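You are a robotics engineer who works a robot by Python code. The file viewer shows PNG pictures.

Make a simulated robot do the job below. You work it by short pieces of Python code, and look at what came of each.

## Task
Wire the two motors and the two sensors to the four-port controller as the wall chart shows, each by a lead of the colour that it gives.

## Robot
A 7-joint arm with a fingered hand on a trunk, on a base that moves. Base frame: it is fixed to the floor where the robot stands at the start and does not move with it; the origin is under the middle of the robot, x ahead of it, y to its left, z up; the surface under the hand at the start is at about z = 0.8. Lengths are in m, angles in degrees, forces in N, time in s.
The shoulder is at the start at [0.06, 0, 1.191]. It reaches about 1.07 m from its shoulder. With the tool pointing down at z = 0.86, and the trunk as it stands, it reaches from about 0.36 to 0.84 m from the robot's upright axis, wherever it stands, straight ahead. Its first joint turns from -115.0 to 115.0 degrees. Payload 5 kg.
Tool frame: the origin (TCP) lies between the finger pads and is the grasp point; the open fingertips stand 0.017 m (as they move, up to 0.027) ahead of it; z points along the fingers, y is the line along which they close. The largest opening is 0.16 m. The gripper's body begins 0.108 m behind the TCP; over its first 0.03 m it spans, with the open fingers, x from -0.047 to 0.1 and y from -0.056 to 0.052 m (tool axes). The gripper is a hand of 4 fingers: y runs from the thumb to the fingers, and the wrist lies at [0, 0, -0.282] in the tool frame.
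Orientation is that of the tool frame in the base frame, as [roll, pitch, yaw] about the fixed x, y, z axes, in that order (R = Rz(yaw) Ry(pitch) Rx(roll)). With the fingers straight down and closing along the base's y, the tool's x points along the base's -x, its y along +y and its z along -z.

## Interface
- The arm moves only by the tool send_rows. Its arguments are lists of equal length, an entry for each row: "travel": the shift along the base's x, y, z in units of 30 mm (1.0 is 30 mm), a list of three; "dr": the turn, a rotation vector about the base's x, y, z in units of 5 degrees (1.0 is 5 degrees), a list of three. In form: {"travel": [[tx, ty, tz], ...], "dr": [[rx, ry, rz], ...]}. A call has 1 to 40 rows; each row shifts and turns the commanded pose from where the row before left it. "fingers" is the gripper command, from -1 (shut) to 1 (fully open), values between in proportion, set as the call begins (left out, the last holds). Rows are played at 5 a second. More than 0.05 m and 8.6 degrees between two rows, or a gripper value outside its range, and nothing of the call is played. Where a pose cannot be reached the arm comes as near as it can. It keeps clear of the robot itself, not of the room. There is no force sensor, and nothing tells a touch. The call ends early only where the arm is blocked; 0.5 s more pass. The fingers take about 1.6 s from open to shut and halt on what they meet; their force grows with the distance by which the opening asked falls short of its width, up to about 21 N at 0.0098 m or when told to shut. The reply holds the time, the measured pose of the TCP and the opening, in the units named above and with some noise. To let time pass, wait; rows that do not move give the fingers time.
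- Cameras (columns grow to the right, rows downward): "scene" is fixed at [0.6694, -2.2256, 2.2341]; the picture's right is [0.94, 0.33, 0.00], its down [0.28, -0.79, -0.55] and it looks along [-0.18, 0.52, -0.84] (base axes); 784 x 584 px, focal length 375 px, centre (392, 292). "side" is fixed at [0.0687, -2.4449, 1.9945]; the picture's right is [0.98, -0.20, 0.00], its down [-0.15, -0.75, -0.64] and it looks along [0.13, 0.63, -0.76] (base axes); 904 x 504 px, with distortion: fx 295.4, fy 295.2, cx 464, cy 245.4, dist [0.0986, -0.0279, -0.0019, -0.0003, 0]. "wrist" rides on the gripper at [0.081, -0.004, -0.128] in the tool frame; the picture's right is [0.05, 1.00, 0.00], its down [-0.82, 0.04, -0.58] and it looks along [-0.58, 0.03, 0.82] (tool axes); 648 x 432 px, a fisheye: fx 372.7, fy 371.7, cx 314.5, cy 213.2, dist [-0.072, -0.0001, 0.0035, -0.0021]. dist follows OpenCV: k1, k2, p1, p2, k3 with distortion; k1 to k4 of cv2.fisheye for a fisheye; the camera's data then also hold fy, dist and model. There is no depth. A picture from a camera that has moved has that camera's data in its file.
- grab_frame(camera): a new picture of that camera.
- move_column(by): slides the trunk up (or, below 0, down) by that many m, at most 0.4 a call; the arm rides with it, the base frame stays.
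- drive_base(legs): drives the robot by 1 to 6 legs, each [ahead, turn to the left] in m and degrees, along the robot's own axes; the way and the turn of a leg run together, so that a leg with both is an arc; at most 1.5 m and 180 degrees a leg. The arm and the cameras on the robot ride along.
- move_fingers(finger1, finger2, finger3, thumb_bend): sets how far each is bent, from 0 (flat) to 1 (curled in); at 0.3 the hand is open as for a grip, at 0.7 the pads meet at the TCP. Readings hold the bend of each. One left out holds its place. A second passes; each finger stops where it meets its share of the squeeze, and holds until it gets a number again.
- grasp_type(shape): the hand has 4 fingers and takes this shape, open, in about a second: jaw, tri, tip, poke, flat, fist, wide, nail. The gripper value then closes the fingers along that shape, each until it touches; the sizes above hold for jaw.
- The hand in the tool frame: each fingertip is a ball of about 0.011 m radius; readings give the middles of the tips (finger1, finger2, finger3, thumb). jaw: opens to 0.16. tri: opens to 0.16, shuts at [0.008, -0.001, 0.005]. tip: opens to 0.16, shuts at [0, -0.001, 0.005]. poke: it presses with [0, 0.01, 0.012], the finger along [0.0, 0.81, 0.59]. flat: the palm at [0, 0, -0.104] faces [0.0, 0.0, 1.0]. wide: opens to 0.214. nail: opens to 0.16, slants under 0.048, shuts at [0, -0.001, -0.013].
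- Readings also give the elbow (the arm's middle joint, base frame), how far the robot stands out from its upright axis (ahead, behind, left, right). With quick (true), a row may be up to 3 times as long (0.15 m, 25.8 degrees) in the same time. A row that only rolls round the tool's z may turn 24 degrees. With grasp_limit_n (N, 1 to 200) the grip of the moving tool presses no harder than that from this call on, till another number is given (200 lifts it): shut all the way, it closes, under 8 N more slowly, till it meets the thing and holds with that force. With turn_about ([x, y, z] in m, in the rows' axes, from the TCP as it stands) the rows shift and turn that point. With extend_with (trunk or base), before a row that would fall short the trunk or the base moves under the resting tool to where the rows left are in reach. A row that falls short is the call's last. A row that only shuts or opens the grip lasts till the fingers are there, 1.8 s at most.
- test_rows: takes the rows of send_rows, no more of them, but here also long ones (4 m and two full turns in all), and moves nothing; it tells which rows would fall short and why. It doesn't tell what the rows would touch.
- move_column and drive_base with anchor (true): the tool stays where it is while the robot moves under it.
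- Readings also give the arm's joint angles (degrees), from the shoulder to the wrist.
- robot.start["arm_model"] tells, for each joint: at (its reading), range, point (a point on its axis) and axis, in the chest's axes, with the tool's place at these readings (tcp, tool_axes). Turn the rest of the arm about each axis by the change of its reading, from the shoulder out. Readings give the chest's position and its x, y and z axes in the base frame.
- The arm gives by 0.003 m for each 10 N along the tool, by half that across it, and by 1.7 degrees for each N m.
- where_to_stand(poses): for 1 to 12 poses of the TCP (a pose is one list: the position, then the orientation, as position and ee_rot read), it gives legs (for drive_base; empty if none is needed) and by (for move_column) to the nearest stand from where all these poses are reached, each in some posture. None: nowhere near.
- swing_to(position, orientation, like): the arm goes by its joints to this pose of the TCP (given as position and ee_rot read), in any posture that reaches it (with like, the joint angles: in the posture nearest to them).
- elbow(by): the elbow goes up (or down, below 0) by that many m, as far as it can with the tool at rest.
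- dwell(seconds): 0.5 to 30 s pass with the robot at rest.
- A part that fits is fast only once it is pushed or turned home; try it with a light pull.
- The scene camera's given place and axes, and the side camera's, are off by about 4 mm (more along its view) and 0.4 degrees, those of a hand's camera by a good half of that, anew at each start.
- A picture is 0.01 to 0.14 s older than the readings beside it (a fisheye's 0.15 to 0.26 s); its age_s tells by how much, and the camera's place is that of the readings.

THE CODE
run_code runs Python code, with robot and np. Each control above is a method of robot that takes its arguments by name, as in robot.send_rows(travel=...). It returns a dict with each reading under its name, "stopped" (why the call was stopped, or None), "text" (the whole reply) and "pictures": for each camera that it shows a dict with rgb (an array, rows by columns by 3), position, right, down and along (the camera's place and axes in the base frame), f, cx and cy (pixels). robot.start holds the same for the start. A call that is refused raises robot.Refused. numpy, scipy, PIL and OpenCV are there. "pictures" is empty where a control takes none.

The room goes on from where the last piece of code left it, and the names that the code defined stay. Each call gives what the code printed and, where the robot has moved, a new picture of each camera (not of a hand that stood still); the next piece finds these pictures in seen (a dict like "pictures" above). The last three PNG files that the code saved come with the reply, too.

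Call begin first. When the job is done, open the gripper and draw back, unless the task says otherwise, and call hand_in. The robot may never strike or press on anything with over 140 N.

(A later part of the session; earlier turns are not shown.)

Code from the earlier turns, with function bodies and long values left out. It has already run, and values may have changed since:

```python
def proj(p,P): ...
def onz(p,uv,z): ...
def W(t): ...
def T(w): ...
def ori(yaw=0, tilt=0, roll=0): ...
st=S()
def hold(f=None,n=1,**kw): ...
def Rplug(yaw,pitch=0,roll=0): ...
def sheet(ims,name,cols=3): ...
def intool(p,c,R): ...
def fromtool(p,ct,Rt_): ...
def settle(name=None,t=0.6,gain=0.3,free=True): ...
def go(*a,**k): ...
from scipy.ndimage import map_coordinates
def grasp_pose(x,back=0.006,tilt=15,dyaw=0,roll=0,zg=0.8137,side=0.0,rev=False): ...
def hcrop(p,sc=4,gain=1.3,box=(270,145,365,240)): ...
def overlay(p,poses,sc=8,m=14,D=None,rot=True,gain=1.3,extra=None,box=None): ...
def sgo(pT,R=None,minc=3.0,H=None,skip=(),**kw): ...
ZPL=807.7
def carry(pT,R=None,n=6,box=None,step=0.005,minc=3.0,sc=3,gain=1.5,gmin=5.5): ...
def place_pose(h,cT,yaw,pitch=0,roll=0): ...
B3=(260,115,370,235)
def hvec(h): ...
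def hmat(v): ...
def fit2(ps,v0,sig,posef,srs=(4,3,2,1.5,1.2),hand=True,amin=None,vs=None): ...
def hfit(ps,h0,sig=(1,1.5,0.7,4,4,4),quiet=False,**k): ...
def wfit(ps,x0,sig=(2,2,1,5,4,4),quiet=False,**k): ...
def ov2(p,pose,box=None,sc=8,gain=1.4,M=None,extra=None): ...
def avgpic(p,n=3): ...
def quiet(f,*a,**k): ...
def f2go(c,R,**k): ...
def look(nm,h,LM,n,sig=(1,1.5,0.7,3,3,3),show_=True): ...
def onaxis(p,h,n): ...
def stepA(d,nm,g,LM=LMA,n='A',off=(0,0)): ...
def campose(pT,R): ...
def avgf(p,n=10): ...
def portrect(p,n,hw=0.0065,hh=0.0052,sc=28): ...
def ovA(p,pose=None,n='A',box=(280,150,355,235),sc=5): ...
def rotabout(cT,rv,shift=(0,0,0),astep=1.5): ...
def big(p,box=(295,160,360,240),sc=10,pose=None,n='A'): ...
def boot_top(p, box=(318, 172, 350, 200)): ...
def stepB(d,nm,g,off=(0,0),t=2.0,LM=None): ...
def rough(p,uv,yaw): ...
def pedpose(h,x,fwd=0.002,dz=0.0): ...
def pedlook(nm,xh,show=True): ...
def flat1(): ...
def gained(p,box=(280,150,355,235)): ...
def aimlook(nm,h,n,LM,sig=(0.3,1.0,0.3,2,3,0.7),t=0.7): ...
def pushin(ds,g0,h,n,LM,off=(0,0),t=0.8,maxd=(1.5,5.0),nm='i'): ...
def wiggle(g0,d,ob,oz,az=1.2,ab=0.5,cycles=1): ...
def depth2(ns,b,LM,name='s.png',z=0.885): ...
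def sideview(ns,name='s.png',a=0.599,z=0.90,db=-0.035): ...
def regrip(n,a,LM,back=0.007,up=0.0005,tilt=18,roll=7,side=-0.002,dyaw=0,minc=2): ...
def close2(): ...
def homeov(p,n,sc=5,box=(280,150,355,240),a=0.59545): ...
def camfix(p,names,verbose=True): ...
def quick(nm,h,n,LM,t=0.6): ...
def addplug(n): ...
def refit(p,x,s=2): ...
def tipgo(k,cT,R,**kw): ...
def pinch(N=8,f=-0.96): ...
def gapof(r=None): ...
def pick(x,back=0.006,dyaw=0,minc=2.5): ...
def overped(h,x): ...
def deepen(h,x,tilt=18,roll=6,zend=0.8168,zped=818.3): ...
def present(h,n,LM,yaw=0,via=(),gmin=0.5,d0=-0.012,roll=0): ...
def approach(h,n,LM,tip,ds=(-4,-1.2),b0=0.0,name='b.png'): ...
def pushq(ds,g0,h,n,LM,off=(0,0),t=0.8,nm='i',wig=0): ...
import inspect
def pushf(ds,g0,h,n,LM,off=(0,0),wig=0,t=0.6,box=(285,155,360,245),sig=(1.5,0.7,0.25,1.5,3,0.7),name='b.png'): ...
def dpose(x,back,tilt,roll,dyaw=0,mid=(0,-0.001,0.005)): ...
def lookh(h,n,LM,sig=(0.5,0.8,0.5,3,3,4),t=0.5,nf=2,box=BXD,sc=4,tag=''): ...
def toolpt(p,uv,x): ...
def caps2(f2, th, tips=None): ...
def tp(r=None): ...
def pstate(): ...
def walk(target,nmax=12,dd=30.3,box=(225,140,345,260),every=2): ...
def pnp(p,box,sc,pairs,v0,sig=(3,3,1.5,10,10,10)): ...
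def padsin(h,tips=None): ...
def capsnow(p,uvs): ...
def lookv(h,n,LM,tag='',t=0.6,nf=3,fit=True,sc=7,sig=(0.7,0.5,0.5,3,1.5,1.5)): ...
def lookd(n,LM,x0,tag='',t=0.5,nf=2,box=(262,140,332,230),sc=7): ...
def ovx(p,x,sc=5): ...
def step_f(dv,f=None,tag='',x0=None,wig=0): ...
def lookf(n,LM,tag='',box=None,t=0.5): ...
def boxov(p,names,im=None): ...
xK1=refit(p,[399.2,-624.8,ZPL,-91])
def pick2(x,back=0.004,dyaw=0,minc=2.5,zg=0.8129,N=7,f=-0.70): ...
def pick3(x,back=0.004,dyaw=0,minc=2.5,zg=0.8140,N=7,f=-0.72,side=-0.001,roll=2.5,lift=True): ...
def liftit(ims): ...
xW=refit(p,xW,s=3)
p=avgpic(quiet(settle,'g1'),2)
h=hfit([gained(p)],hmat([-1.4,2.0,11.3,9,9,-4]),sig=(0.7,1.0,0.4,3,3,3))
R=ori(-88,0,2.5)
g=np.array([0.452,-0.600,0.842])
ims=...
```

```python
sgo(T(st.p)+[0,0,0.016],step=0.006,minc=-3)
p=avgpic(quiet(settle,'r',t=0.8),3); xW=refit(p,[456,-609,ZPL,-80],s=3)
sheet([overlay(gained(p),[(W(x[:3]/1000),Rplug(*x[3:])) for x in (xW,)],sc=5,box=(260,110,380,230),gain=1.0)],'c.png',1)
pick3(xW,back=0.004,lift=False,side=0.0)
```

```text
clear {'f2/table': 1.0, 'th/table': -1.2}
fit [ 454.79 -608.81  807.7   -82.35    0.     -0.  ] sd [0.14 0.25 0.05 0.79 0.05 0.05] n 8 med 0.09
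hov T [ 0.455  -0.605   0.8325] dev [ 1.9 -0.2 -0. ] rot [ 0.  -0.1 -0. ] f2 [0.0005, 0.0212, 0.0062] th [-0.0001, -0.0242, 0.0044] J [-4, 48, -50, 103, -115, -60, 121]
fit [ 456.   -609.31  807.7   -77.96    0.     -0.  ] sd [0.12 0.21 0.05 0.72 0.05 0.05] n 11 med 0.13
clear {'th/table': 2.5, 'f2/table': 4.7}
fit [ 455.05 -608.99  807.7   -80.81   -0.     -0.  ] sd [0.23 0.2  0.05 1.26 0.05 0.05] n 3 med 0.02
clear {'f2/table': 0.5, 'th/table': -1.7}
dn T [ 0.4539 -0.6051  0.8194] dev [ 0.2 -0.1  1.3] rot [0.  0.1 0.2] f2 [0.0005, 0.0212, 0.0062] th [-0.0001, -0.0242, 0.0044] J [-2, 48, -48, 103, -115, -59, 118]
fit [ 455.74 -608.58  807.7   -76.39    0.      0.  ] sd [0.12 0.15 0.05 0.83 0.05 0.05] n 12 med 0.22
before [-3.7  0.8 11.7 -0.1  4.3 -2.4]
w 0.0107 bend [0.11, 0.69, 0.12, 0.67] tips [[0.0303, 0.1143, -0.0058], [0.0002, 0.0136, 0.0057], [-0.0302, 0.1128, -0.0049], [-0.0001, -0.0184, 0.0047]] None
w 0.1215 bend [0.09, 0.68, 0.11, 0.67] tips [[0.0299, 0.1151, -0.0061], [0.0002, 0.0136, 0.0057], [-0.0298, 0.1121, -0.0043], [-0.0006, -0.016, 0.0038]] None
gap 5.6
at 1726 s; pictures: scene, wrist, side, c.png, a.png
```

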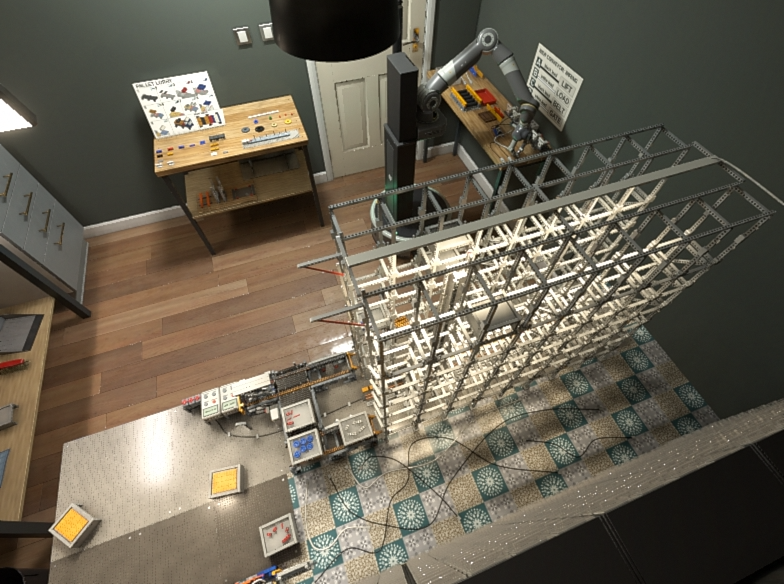

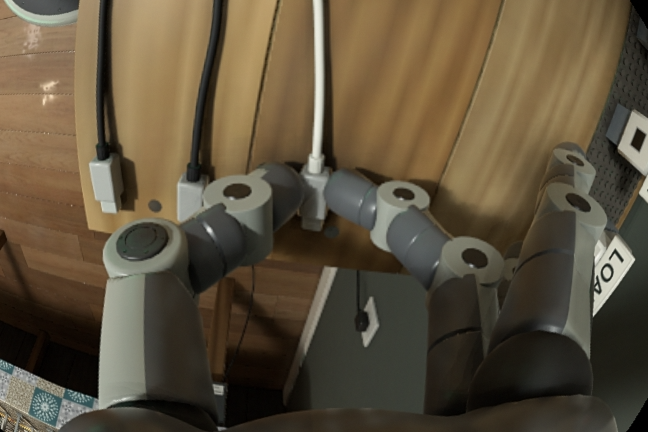

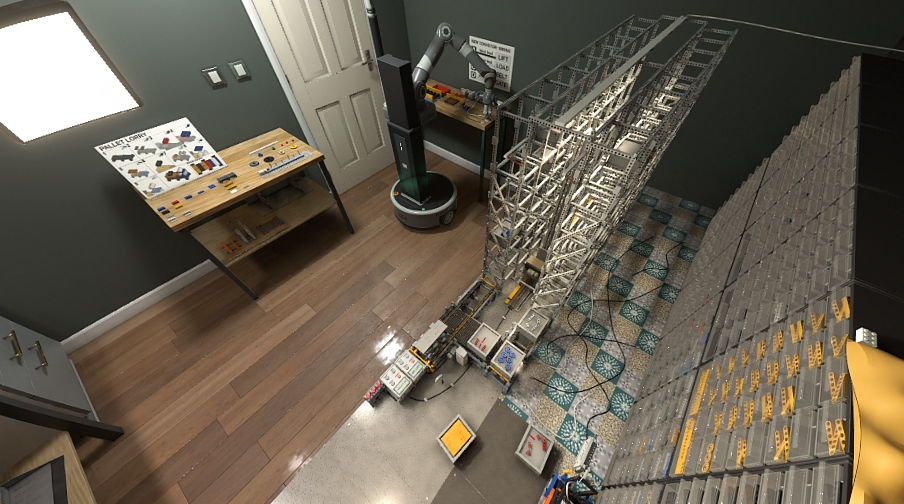

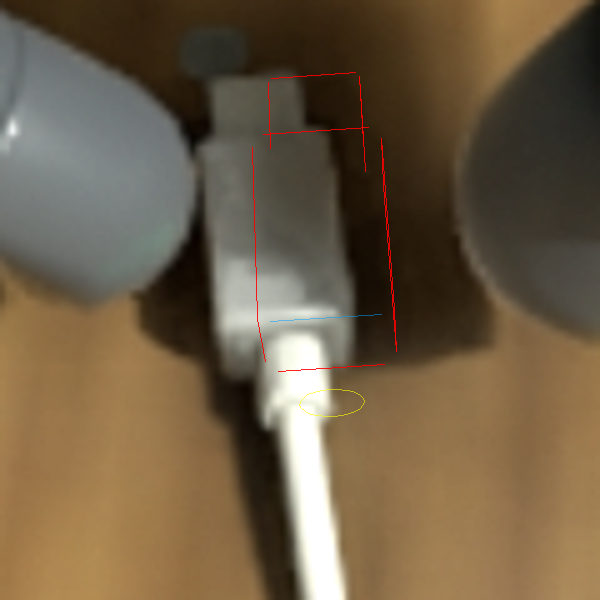

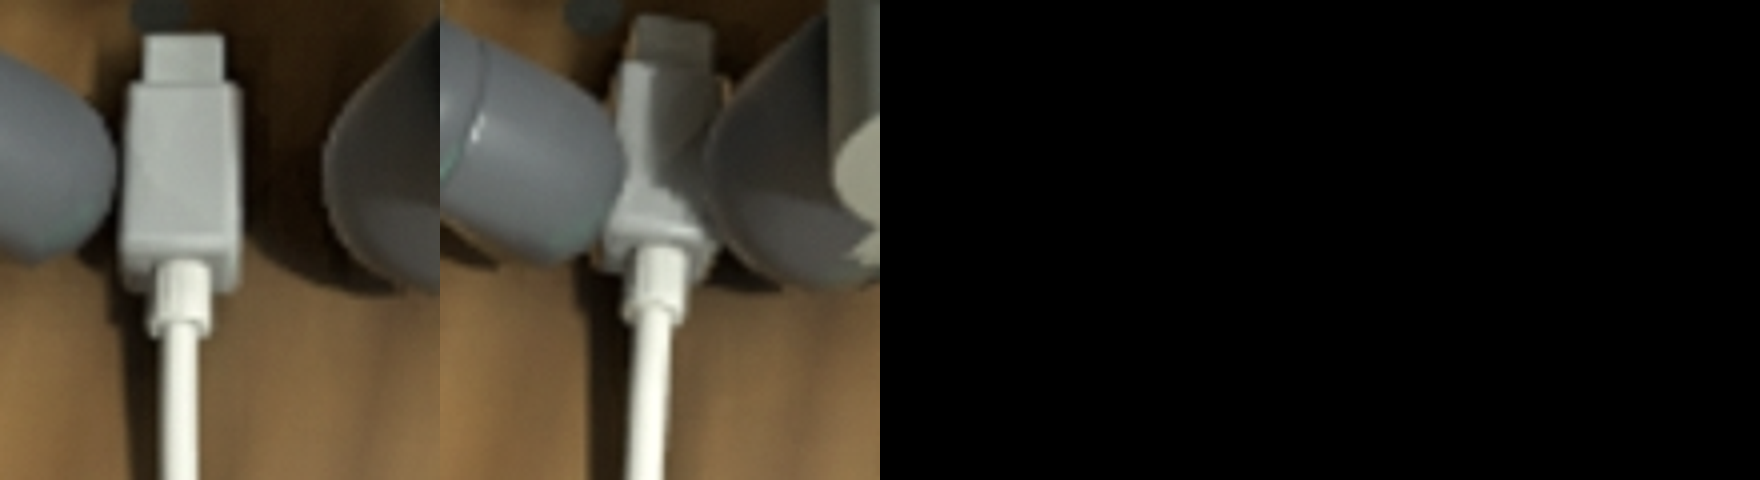

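```python
def greyscore(p,x):
    img=p['rgb'].astype(np.float32); G=(img[...,2]+2)/(img[...,0]+2)
    c=W(np.array(x[:3])/1000); R=Rplug(x[3]); xs=np.linspace(-9.5,9.5,8)
    def m(P): uv=proj(p,c+np.array(P)/1000@R.T); return map_coordinates(G,[uv[:,1],uv[:,0]],order=1).clip(0.45,0.9).mean()
    ins=m([(a,b,5.5) for a in xs for b in (-5,0,5)]+[(17,b,3.1) for b in (-3.3,0,3.3)]*3)
    out=m([(a,b,0) for a in xs for b in (-8.3,8.3)]+[(22.5,b,3.1) for b in (-3,0,3)]*2+[(17,b,3.1) for b in (-6.5,6.5)]*2)
    return ins-out
def bfit(p,x,s=4,sy=8,z=None):
    z=ZPL if z is None else z; best=None
    for da in np.arange(-s,s+0.1,1.0):
        for db in np.arange(-s,s+0.1,1.0):
            for dy in np.arange(-sy,sy+0.1,4.0):
                xx=[x[0]+da,x[1]+db,z,x[3]+dy,0,0]; sc=greyscore(p,xx)
                if best is None or sc>best[0]: best=(sc,xx)
    x=wfit([gained(p)],best[1],sig=(1,1,0.05,4,0.05,0.05),srs=(2.5,2,1.5,1.2),quiet=True); print('bfit',np.round(x[:4],1),'grey %.2f n %d med %.2f'%(best[0],fit2.n,fit2.med)); return x
def pick4(x,back=0.004,dyaw=0,minc=2.5,zg=0.8138,N=7,f=-0.72,side=0.0005,roll=1.5):
    hold(f,3,grasp_limit_n=N); ims=[]
    for hgt,mc in ((0.014,minc),(0.004,-2.5)):
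        g,R=grasp_pose(x,back=back,tilt=0,dyaw=dyaw,zg=zg,side=side,roll=roll)
        sgo(g+[0,0,hgt],R,step=0.015 if hgt>0.01 else 0.004,astep=5,minc=mc); p=avgpic(quiet(settle,'d1',gain=0.3 if hgt>0.01 else 0),2); e=T(p['meas']-st.p)
        x=bfit(p,x,s=3 if hgt>0.01 else 2,sy=4)
    g,R=grasp_pose(x,back=back,tilt=0,dyaw=dyaw,zg=zg,side=side,roll=roll)
    sgo(g-np.clip(e*0.5,-0.001,0.001),R,step=0.002,minc=-3); p=avgpic(settle('dn',gain=0),2); x=bfit(p,x,s=1,sy=0)
    h0=intool(p,W(x[:3]/1000),Rplug(*x[3:])); print('before',np.round(hvec(h0),1)); ims=[ov2(gained(p),fromtool(p,*h0),box=B3,sc=4,gain=1.0)]; pick3.h0=h0
    pinch(N); p=quiet(settle,'g0',gain=0); ims.append(hcrop(gained(p),4,1.0,B3)); print('gap',gapof())
    if gapof()<6: sheet(ims,'a.png',4); return None
    go(T(st.p)+[0,0,0.004],step=0.001)
    return liftit(ims)
r=hold(-0.72,3,grasp_limit_n=200); flat1()
sgo(T(st.p)+[0,0,0.016],step=0.006,minc=-3)
p=avgpic(quiet(settle,'r',t=0.8),3); xW=bfit(p,[455,-610,ZPL,-81],s=4)
sheet([overlay(gained(p),[(W(x[:3]/1000),Rplug(*x[3:])) for x in (xW,)],sc=5,box=(260,110,380,230),gain=1.0)],'c.png',1)
```

```text
w 0.0242 bend [0.01, 0.65, 0.02, 0.63] tips [[0.0307, 0.1248, -0.0155], [-0.0005, 0.0215, 0.0063], [-0.0298, 0.124, -0.0145], [0.0002, -0.0258, 0.0034]] None
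clear {'f2/table': 0.4, 'th/table': -0.8}
bfit [ 459.6 -605.6  807.7  -76.8] grey 0.19 n 20 med 0.16
at 1729 s; pictures: scene, wrist, side, c.png
```

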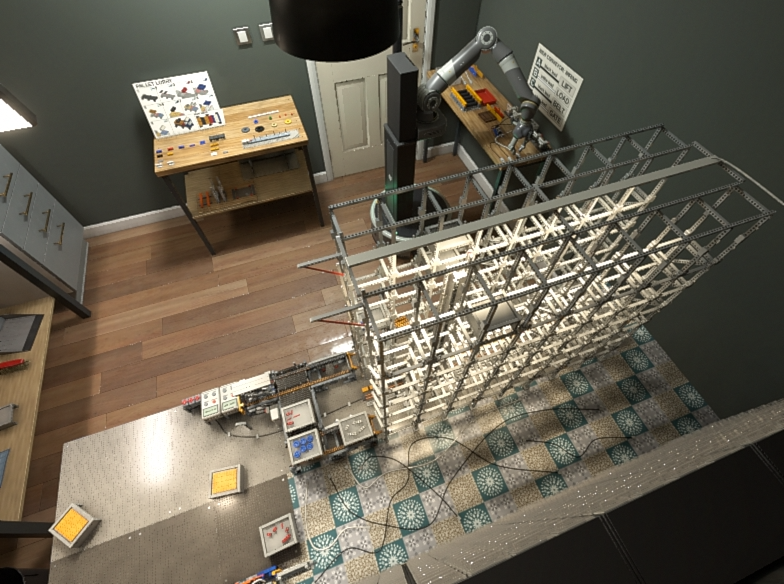

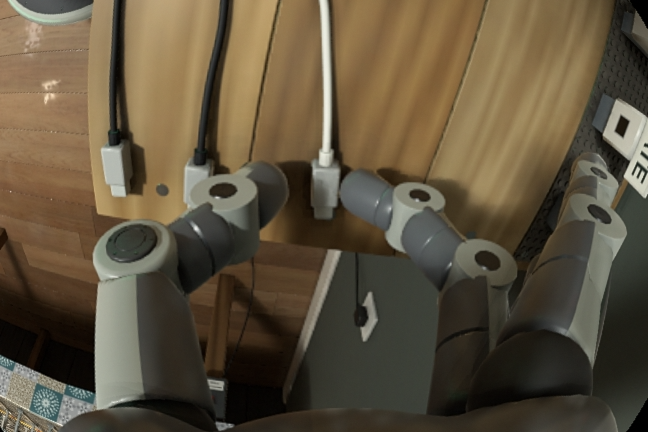

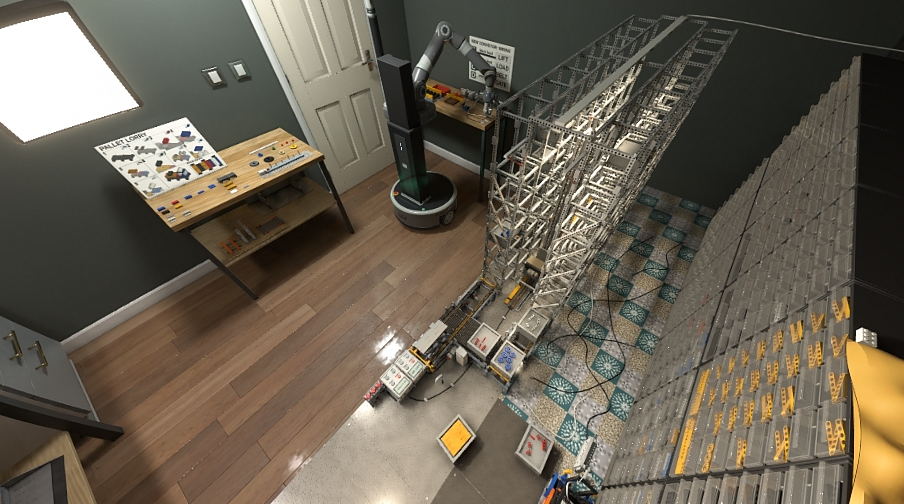

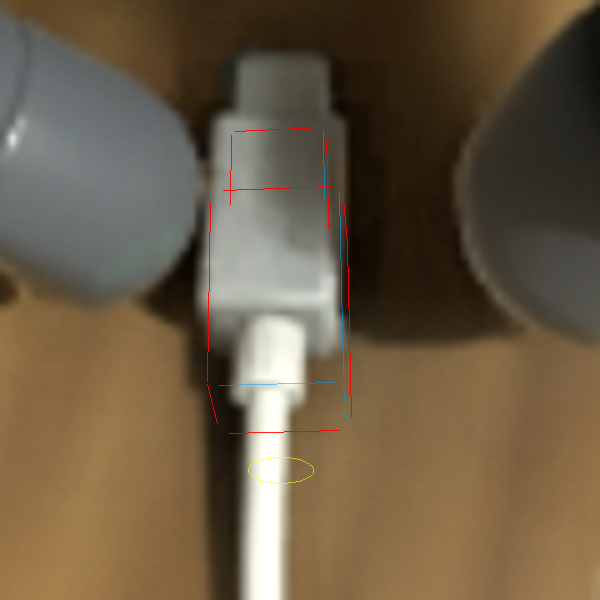

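```python
def seed(p,uv,yaw): c=T(onz(p,np.array(uv,float),0.8131))*1000; return [c[0],c[1],ZPL,yaw,0,0]
xW=bfit(p,seed(p,(325.5,188),-81),s=3)
sheet([overlay(gained(p),[(W(x[:3]/1000),Rplug(*x[3:])) for x in (xW,)],sc=5,box=(260,110,380,230),gain=1.0)],'c.png',1)
h=pick4(xW,back=0.004)
```

```text
bfit [ 461.8 -613.7  807.7  -79.7] grey 0.35 n 50 med 0.20
clear {'f3/LOAD': 6.4, 'f3/LOADlab': 6.9}
bfit [ 462.  -614.2  807.7  -79.5] grey 0.39 n 61 med 0.24
clear {'f3/LOAD': 6.3, 'f3/LOADlab': 6.9, 'th/table': 2.1, 'f2/table': 4.1}
bfit [ 461.5 -613.6  807.7  -79.6] grey 0.43 n 67 med 0.18
clear {'f2/table': 0.3, 'th/table': -1.8, 'f3/LOAD': 6.3}
dn T [ 0.461  -0.6098  0.8191] dev [-0.4  0.1  0.3] rot [ 0.1  0.2 -0.1] f2 [-0.0005, 0.0215, 0.0063] th [-0.0002, -0.0238, 0.0035] J [-2, 50, -48, 100, -116, -61, 120]
bfit [ 461.5 -614.8  807.7  -80. ] grey 0.45 n 69 med 0.27
before [-5.1 -0.6 11.4  0.1 -0.3 -1.3]
w 0.0109 bend [0.05, 0.69, 0.05, 0.67] tips [[0.0295, 0.1205, -0.0107], [0.0003, 0.0131, 0.0067], [-0.0303, 0.1201, -0.0111], [-0.0001, -0.0183, 0.0039]] None
w 0.1335 bend [0.01, 0.69, 0.1, 0.67] tips [[0.0298, 0.126, -0.0163], [0.0003, 0.0131, 0.0067], [-0.0301, 0.1154, -0.0061], [-0.0001, -0.0183, 0.0039]] None
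gap 7.4
clear {'f2/table': 3.6, 'th/table': 3.6}
gaps [np.float64(7.4)] [0.0003 0.0131 0.0067] [-0.0001 -0.0183  0.0039]
hand xyz,pitch,yaw,roll [-5.75  0.67 10.87  0.69 -7.09 -1.61] sd [0.27 0.07 0.37 0.68 0.31 1.18] n 28 med 0.26
at 1745 s; pictures: scene, wrist, side, c.png, a.png
```

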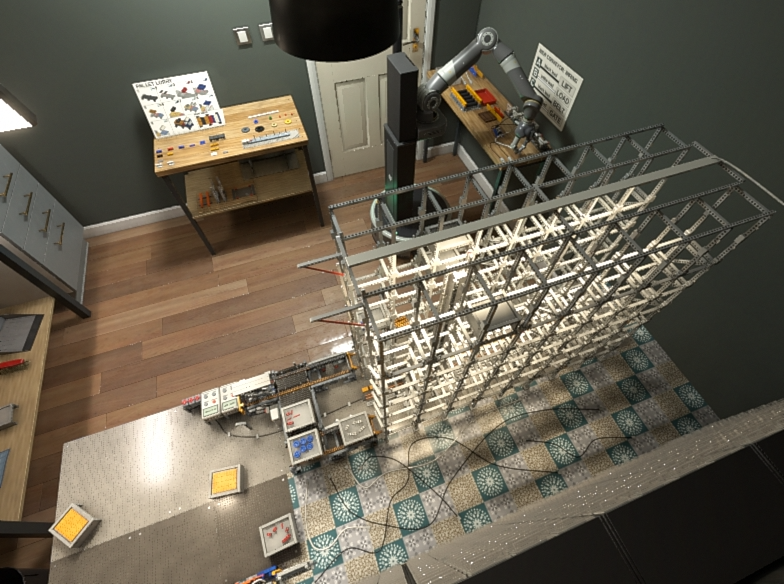

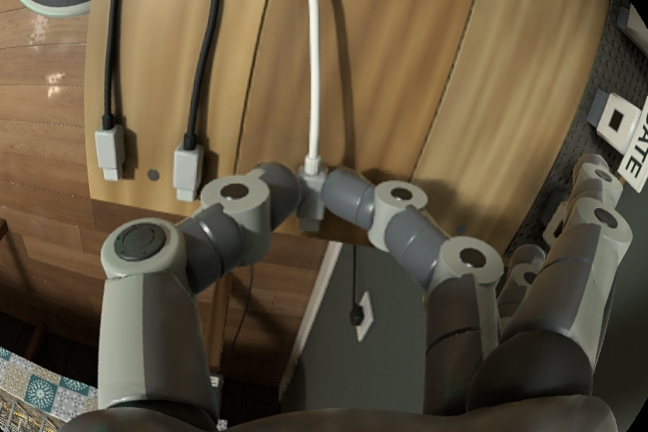

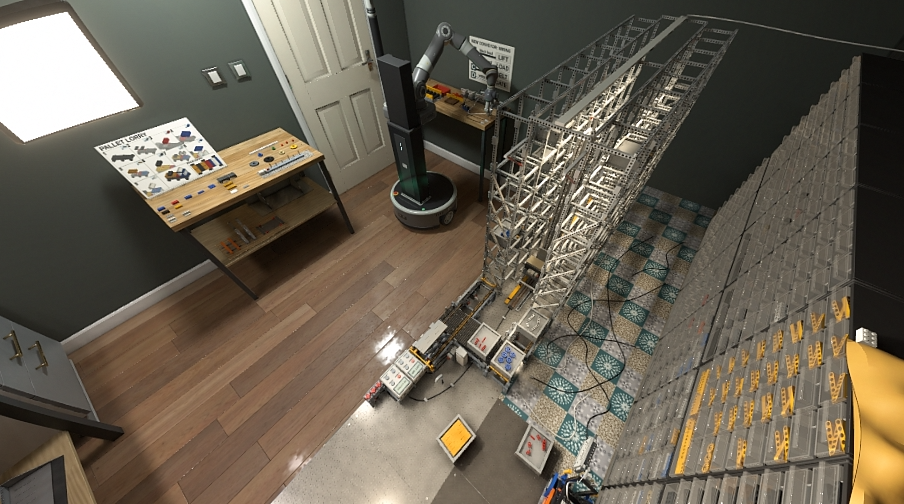

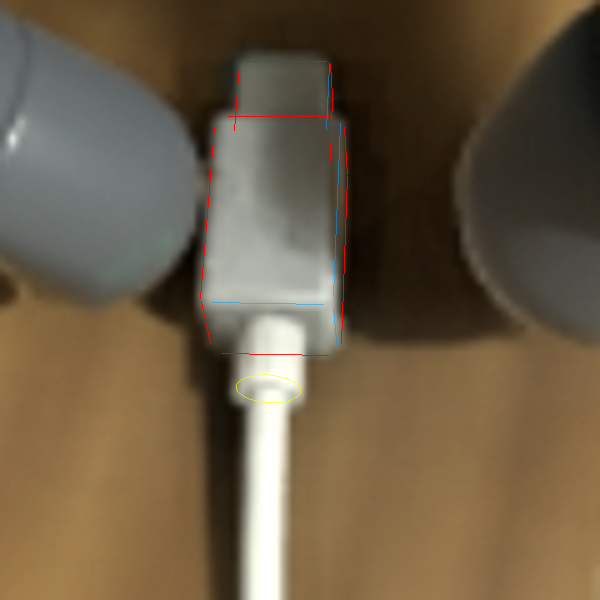

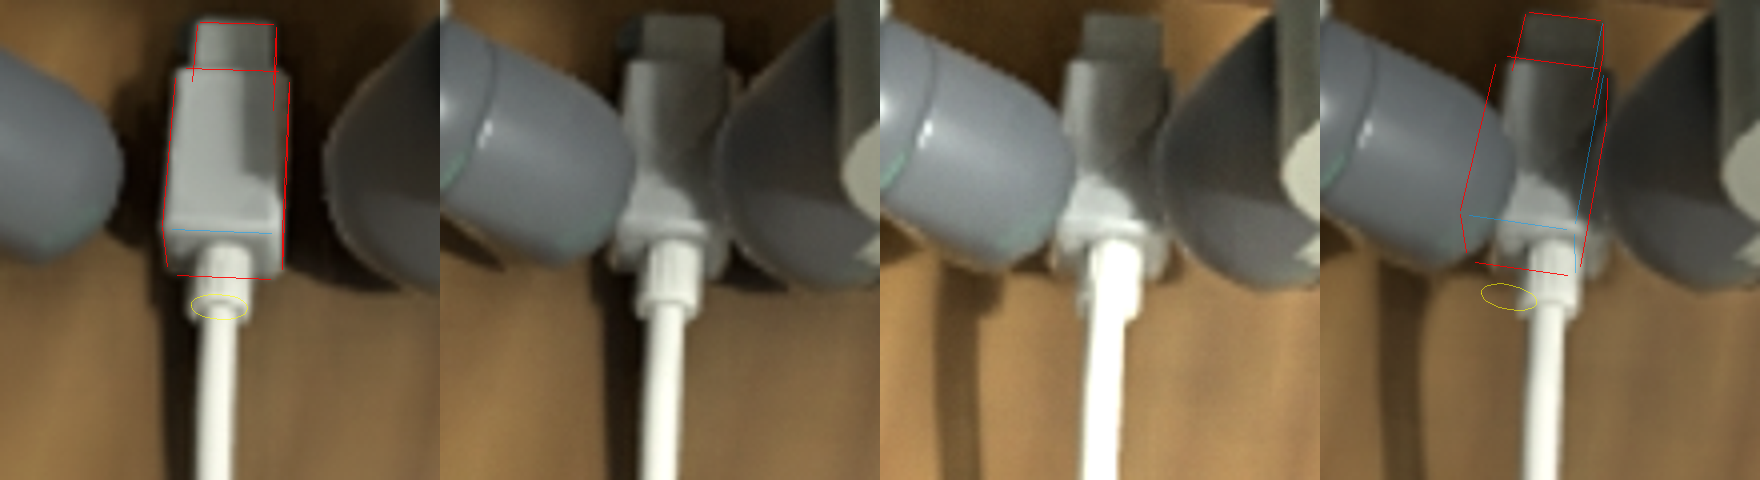

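```python
def hfit2(p,v,sig=(0.7,0.8,0.4,3,3,2),yaws=(-4,0,4),pitches=(0,),**k):
    t=p['tips']*1000; ym=(t[1,1]-11+t[3,1]+11.8)/2; q=gained(p); best=None
    for dy in yaws:
        for dp in pitches:
            hh=hfit([q],hmat([v[0],ym+(v[4]+dy)*0.0175*(-v[0]),v[2],v[3]+dp,v[4]+dy,v[5]]),sig=sig,quiet=True,srs=(3,2,1.5,1.2),**k); s=fit2.n/(fit2.med+0.15)
            if best is None or s>best[0]: best=(s,hh,fit2.n,fit2.med)
    print('h',np.round(hvec(best[1]),1),'n',best[2],'med %.2f'%best[3],'pads',*padsin(best[1],p['tips'])); return best[1]
p=avgpic(quiet(settle,'g1'),2); h=hfit2(p,[-5.5,0,11,0,0,-2])
sheet([ov2(gained(p),fromtool(p,*h),box=B3,sc=4,gain=1.0)],'a.png',1)
xK1=bfit(p,xK1,s=2,sy=4)
h,xp=overped(h,xK1)
```

```text
h [-5.5 -1.6 11.1  3.7  1.1  1.7] n 41 med 0.17 pads [-5.2 15.   4.3] [ -5.2 -16.3   8. ]
bfit [ 399.8 -625.2  807.7  -89.4] grey 0.36 n 53 med 0.26
gaps [np.float64(7.4)] [0.0003 0.0131 0.0067] [-0.0001 -0.0183  0.0039]
gaps [np.float64(7.4), np.float64(7.4), np.float64(7.4)] [0.0003 0.0131 0.0067] [-0.0001 -0.0183  0.0039]
hand xyz,pitch,yaw,roll [-5.63 -1.31 11.04  2.21  0.04  2.24] sd [0.2  0.05 0.27 0.59 0.23 0.81] n 35 med 0.14
fit [ 399.55 -627.83  807.7   -89.53   -0.      0.  ] sd [0.05 0.2  0.05 0.36 0.05 0.05] n 28 med 0.39
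at 1751 s; pictures: scene, wrist, side, a.png, b.png
```

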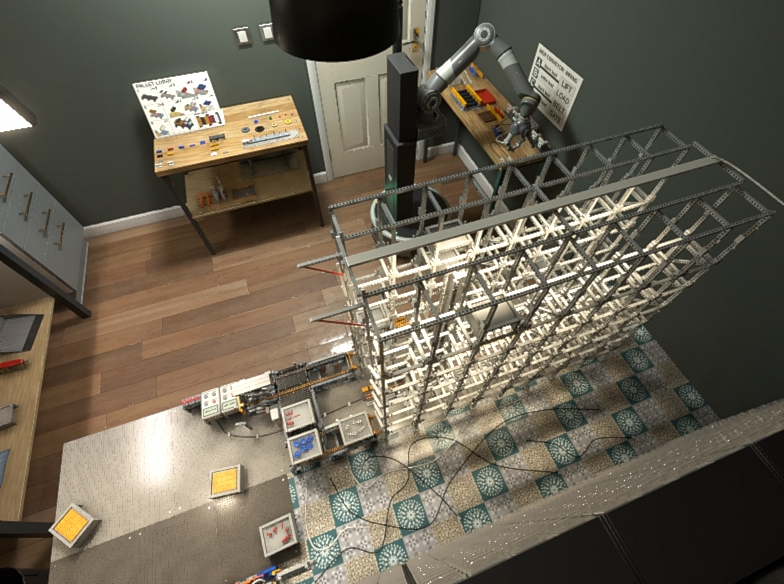

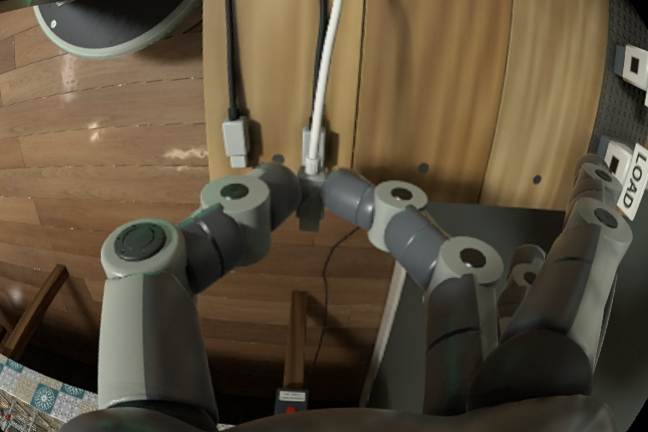

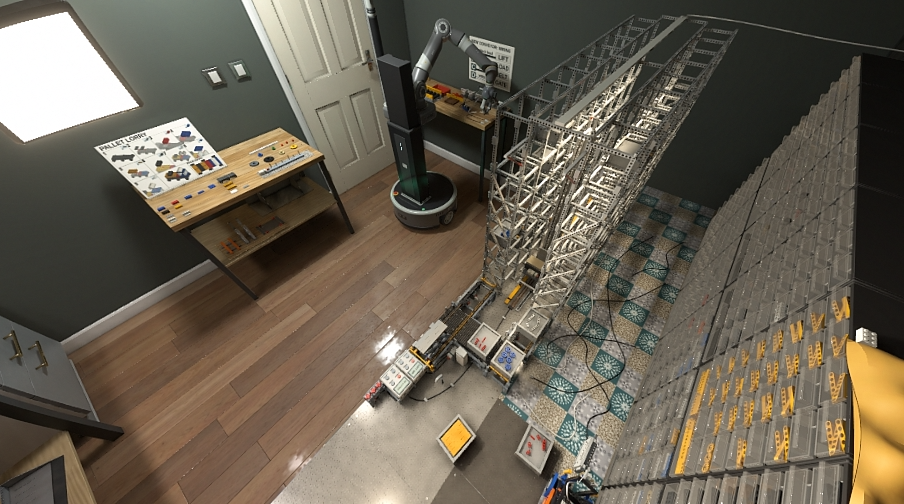

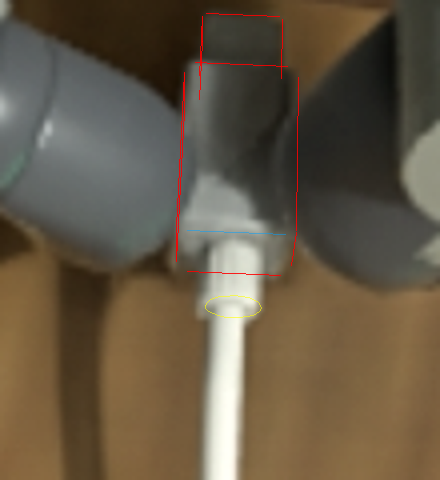

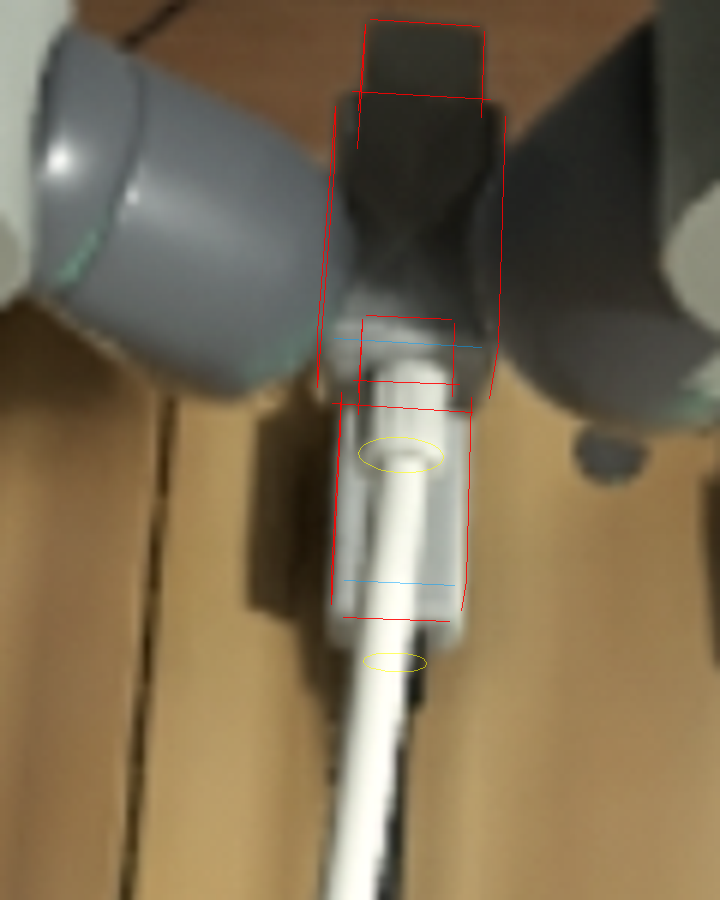

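```python
src=inspect.getsource(deepen).replace("zped=818.3):","zped=818.3,fw=0.0):").replace("padgo([c0[0],c0[1],z+dz]","padgo([c0[0]+fw*ux[0]*min(1,(k+1)/3),c0[1]+fw*ux[1]*min(1,(k+1)/3),z+dz]").replace("padgo([c0[0],c0[1],zend+0.0035+dz]","padgo([c0[0]+fw*ux[0],c0[1]+fw*ux[1],zend+0.0035+dz]").replace("yw=yawof(R); ims=[]","yw=yawof(R); ims=[]; ux=np.array([np.cos(np.radians(x[3])),np.sin(np.radians(x[3]))])")
exec(src); DEEPEN_SRC=src
xK1=np.array([399.7,-625.2,ZPL,-89.4,0,0])
h1=deepen(h,xK1,fw=0.001)
if h1 is not None: h=h1; print(padsin(h),tp())
```

```text
gaps [np.float64(7.4), np.float64(7.4)] [0.0003 0.0131 0.0067] [-0.0001 -0.0183  0.0039]
clear {'f2/table': 6.3, 'th/table': 6.0}
  give [-0.7 -0.   0.4] pads above [4.3 4.9] x [ 399.8 -630.5  817.7  -89.7    1.1   -0.2] h [-6.3 -1.   8.9 -4.9  0.2 -2.2] gap 4.3
clear {'th/table': 5.2, 'f2/table': 7.5}
clear {'f2/table': 6.9, 'th/table': 3.5}
  give [-0.8 -0.1  0.5] pads above [3.1 1.5] x [ 399.2 -627.2  817.6  -93.4   -0.5    0.2] h [ -2.1  -1.5   7.1 -18.5  -3.4  -5.5] gap 2.8
ODD
at 1761 s; pictures: scene, wrist, side, a.png
```

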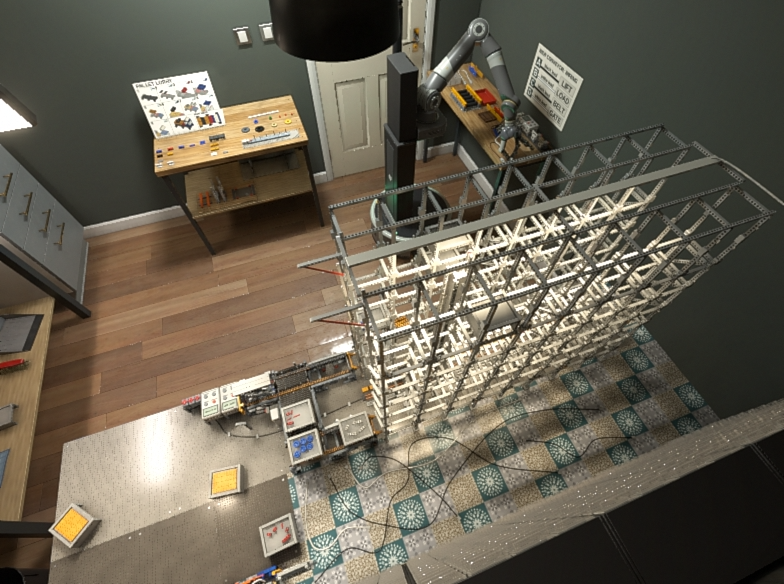

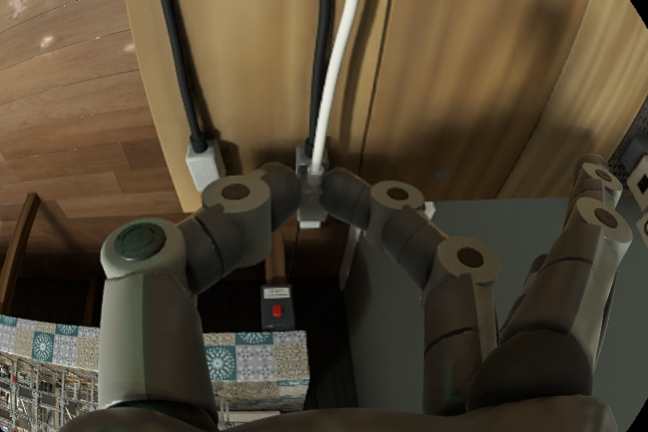

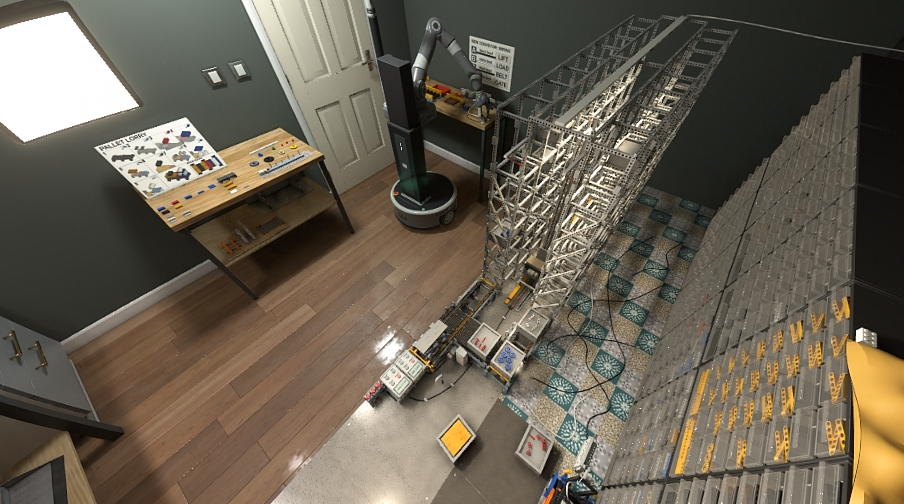

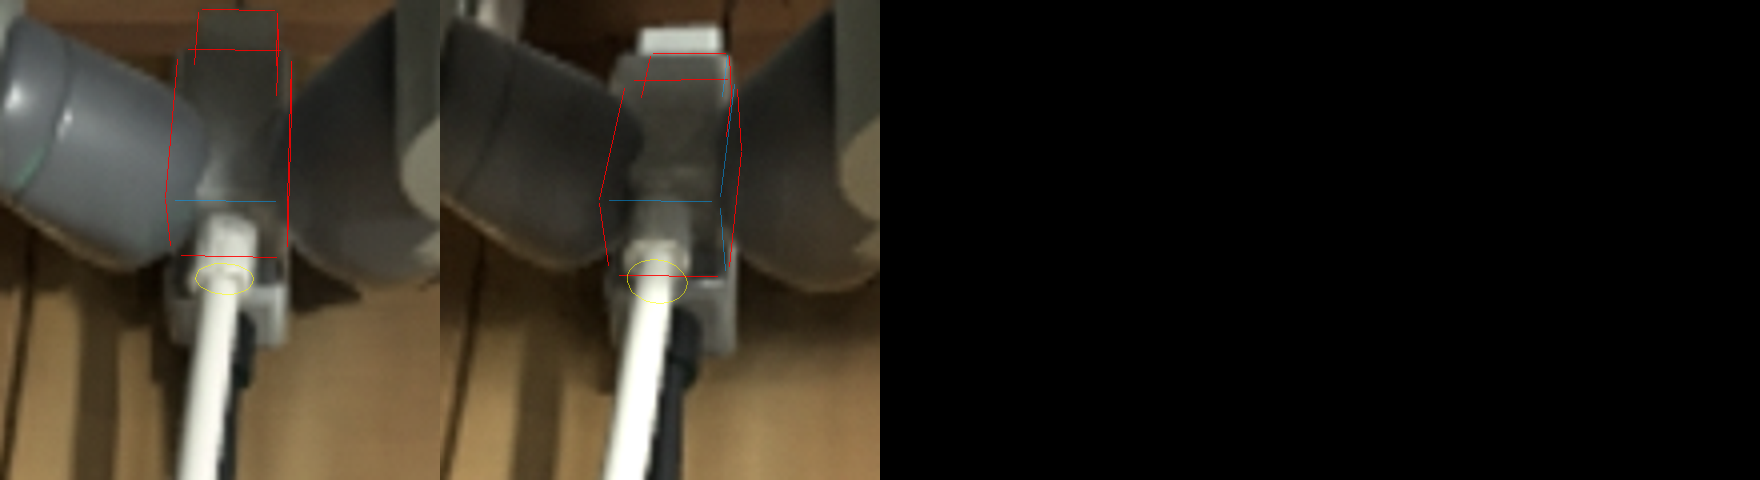

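```python
go(T(st.p)+[0,0.004,0.0003],step=0.001)
p=avgpic(quiet(settle,'g',gain=0,free=False),2); ims=[hcrop(gained(p),4,1.0,B3)]
hold(-0.85,2,grasp_limit_n=7); print(tp())
p=avgpic(quiet(settle,'g',gain=0,free=False),3); q=gained(p); best=None
for db in (-624,-626,-628,-630):
    xx=wfit([q],[399.5,db,818.6,-89.5,0,0],sig=(1.5,1.5,0.3,3,2,2),quiet=True,srs=(3,2,1.5,1.2)); s=fit2.n/(fit2.med+0.15)
    if best is None or s>best[0]: best=(s,xx)
xx=best[1]; hh=intool(p,W(xx[:3]/1000),Rplug(*xx[3:])); print(np.round(xx,1),np.round(hvec(hh),1),padsin(hh),tp())
ims+=[ov2(q,fromtool(p,*hh),box=B3,sc=4,gain=1.0),hcrop(q,4,1.3,B3)]; sheet(ims,'b.png',3)
```

```text
f2 [12.9  6.8] th [-18.9   3.2] dist 32.0 ang 6.5 bend [0.01, 0.69, 0.02, 0.66]
[ 399.3 -626.9  818.7  -91.9    2.7   -0.7] [ -5.9  -1.    7.3 -15.4  -1.7  -6.6] [array([-6.6, 13.2,  2.7]), array([ -6.3, -18.2,   0.2])] f2 [12.6  4.5] th [-18.9   3.2] dist 31.5 ang 2.4 bend [0.01, 0.69, 0.02, 0.66]
at 1765 s; pictures: scene, wrist, side, b.png
```

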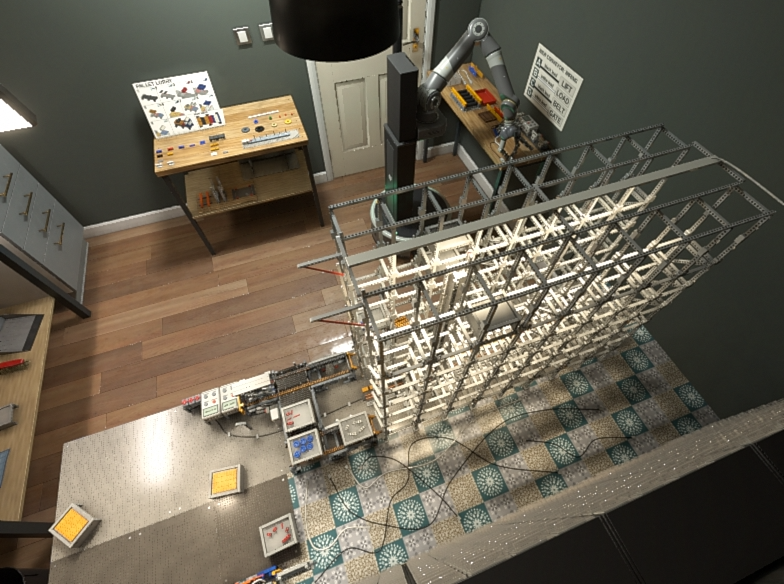

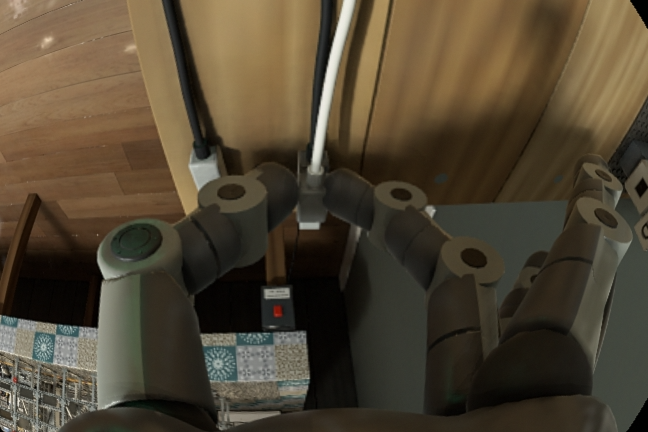

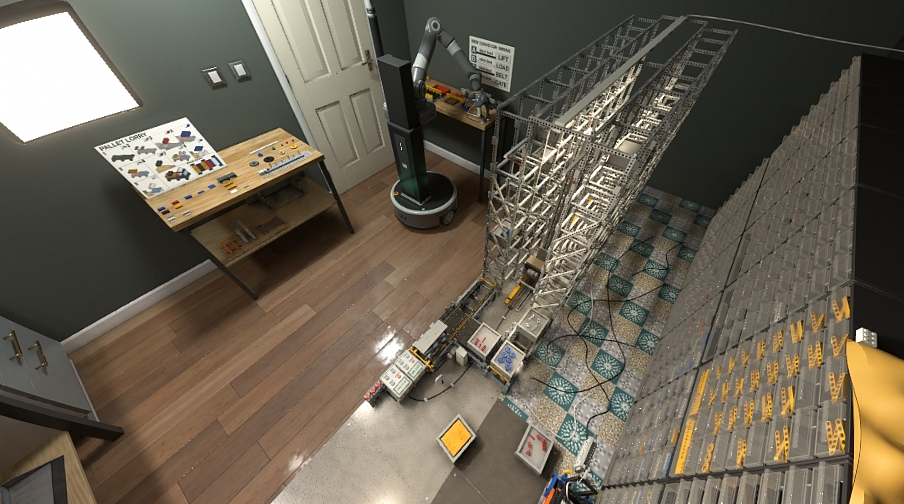

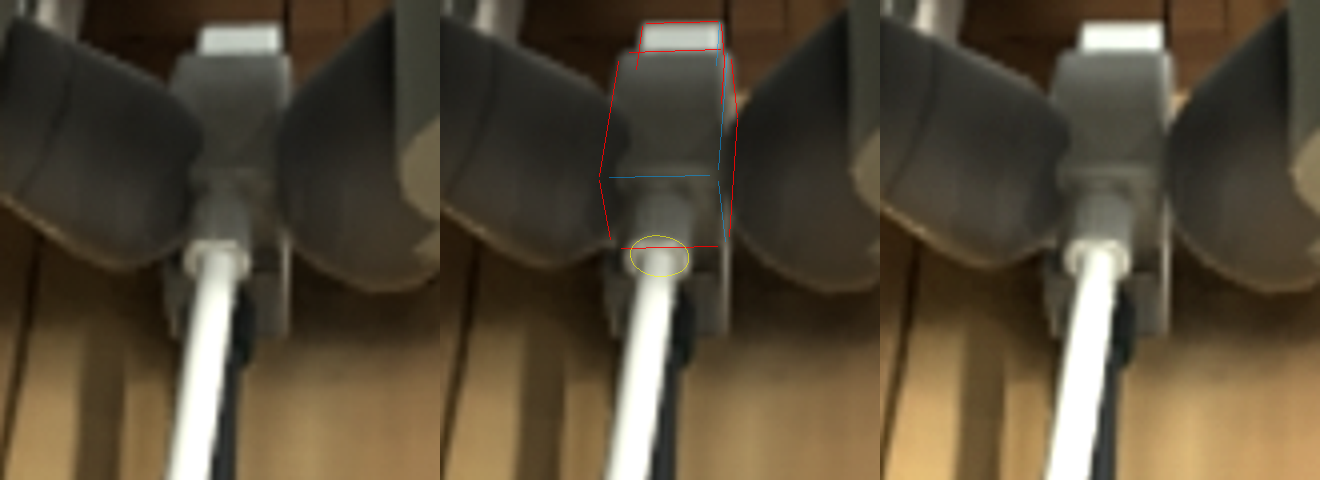

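```python
hold(-0.79,3,grasp_limit_n=200); print(tp())
def pedfit(x0,nf=3):
    p=avgpic(quiet(settle,'g',gain=0,free=False),nf); q=gained(p); best=None; u=np.array([np.cos(np.radians(x0[3])),np.sin(np.radians(x0[3]))])
    for da in (-2,0,2,4):
        for db in (-1.5,0,1.5):
            xx=wfit([q],[x0[0]+da*u[0]-db*u[1],x0[1]+da*u[1]+db*u[0],818.6,x0[3],0,0],sig=(1.5,1.5,0.3,3,2,2),quiet=True,srs=(2.5,2,1.5,1.2)); s=fit2.n/(fit2.med+0.15)
            if best is None or s>best[0]: best=(s,xx)
    xx=best[1]; hh=intool(p,W(xx[:3]/1000),Rplug(*xx[3:])); print(np.round(xx,1),np.round(hvec(hh),1),*padsin(hh),tp())
    pedfit.im=ov2(q,fromtool(p,*hh),box=B3,sc=4,gain=1.0); pedfit.raw=hcrop(q,4,1.3,B3); pedfit.p=p; return xx,hh
xx,hh=pedfit(xx); sheet([pedfit.im,pedfit.raw],'a.png',2)
```

```text
f2 [18.1  5.9] th [-20.7   4.1] dist 38.8 ang 2.7 bend [0.01, 0.67, 0.02, 0.65]
[ 400.  -630.4  818.5  -94.2   -2.8    2.4] [ -9.2  -0.4   8.5 -20.6  -4.5  -3.3] [-11.3  17.7   0.1] [ -9.1 -21.1  -0.6] f2 [18.1  5.9] th [-20.7   4.1] dist 38.8 ang 2.7 bend [0.02, 0.66, 0.02, 0.65]
at 1766 s; pictures: scene, wrist, side, a.png
```

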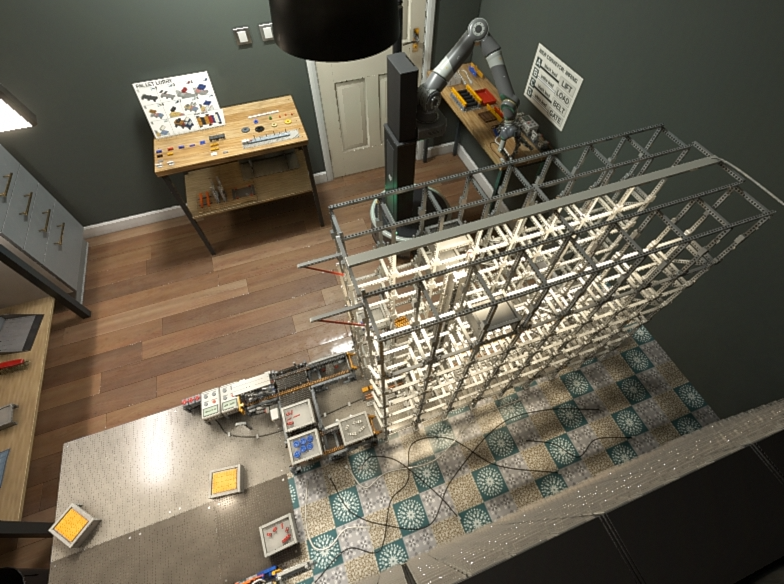

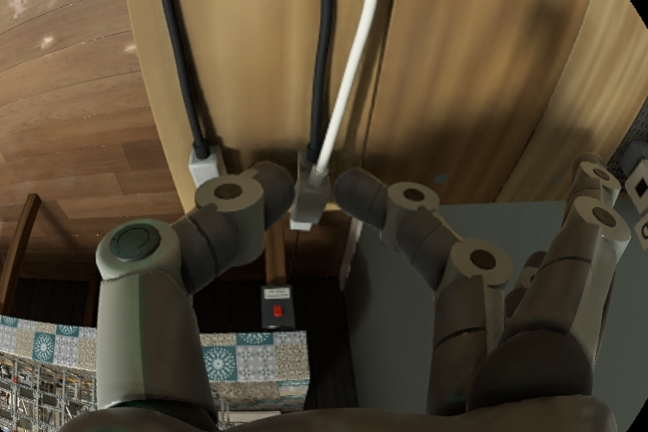

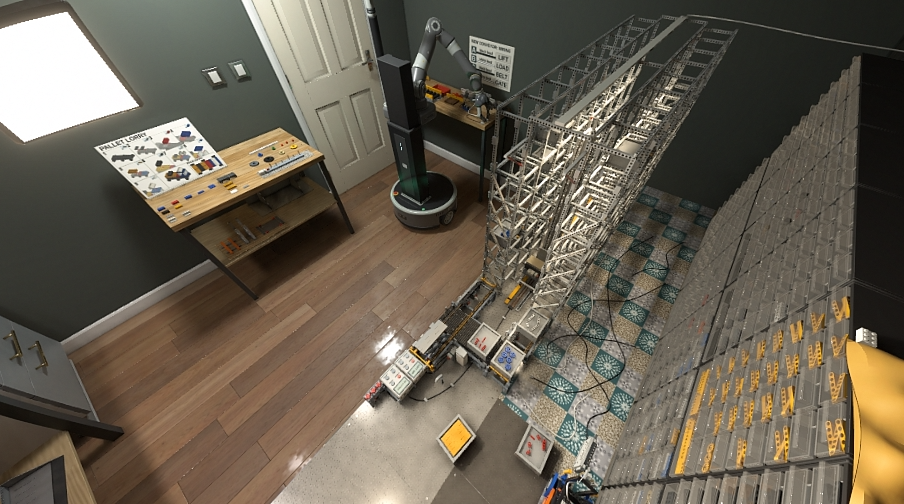

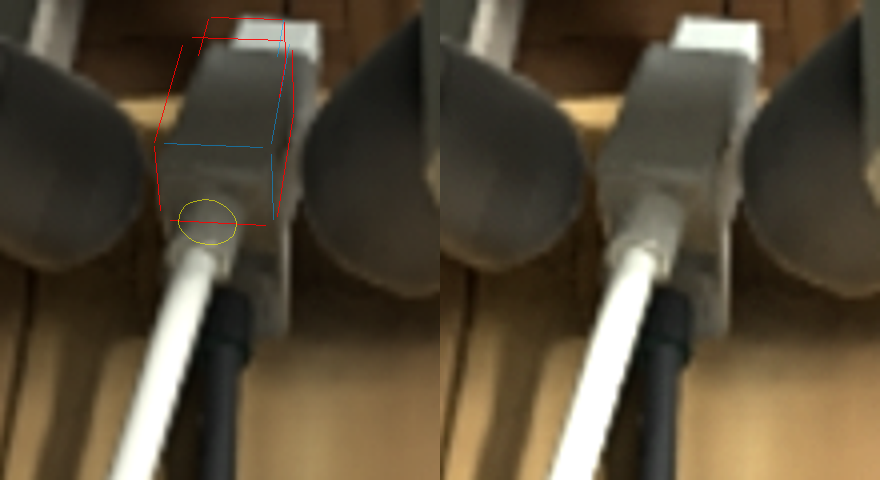

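```python
xx,hh=pedfit([398.8,-627.5,818.6,-101,0,0]); ims=[pedfit.im]
c=T(W(xx[:3]/1000)+Rplug(xx[3])@np.array([-0.004,0.0,0.0])); Rn=ori(xx[3]+2,18,5)
off=T(pedfit.p['tcp']-st.p); g=c-T(Rn@np.array([0,-0.001,0.005]))-off; print(np.round((g-T(st.p))*1000,1))
sgo(g,Rn,step=0.0012,astep=2,minc=0)
xx,hh=pedfit(xx); ims.append(pedfit.im)
sheet(ims,'b.png',3)
```

```text
[ 398.2 -626.6  818.9 -102.1    3.    -2.1] [ -5.8  -2.1   6.8 -14.  -11.8  -8.8] [-10.2  18.4   2.2] [ -3.  -19.6  -1.9] f2 [18.1  5.9] th [-20.7   4.1] dist 38.8 ang 2.7 bend [0.02, 0.66, 0.02, 0.65]
[ 0.1 -2.3 -0. ]
clear {'f2/table': 6.5, 'th/table': 2.5}
[ 398.6 -628.4  818.7 -103.1    3.2    0.1] [ -5.2  -1.5   8.2 -14.6  -2.8  -5.1] [-6.9 19.1  2.5] [ -5.8 -19.7   0.7] f2 [18.1  5.9] th [-20.7   4.1] dist 38.8 ang 2.7 bend [0.02, 0.66, 0.02, 0.65]
at 1769 s; pictures: scene, wrist, side, b.png
```

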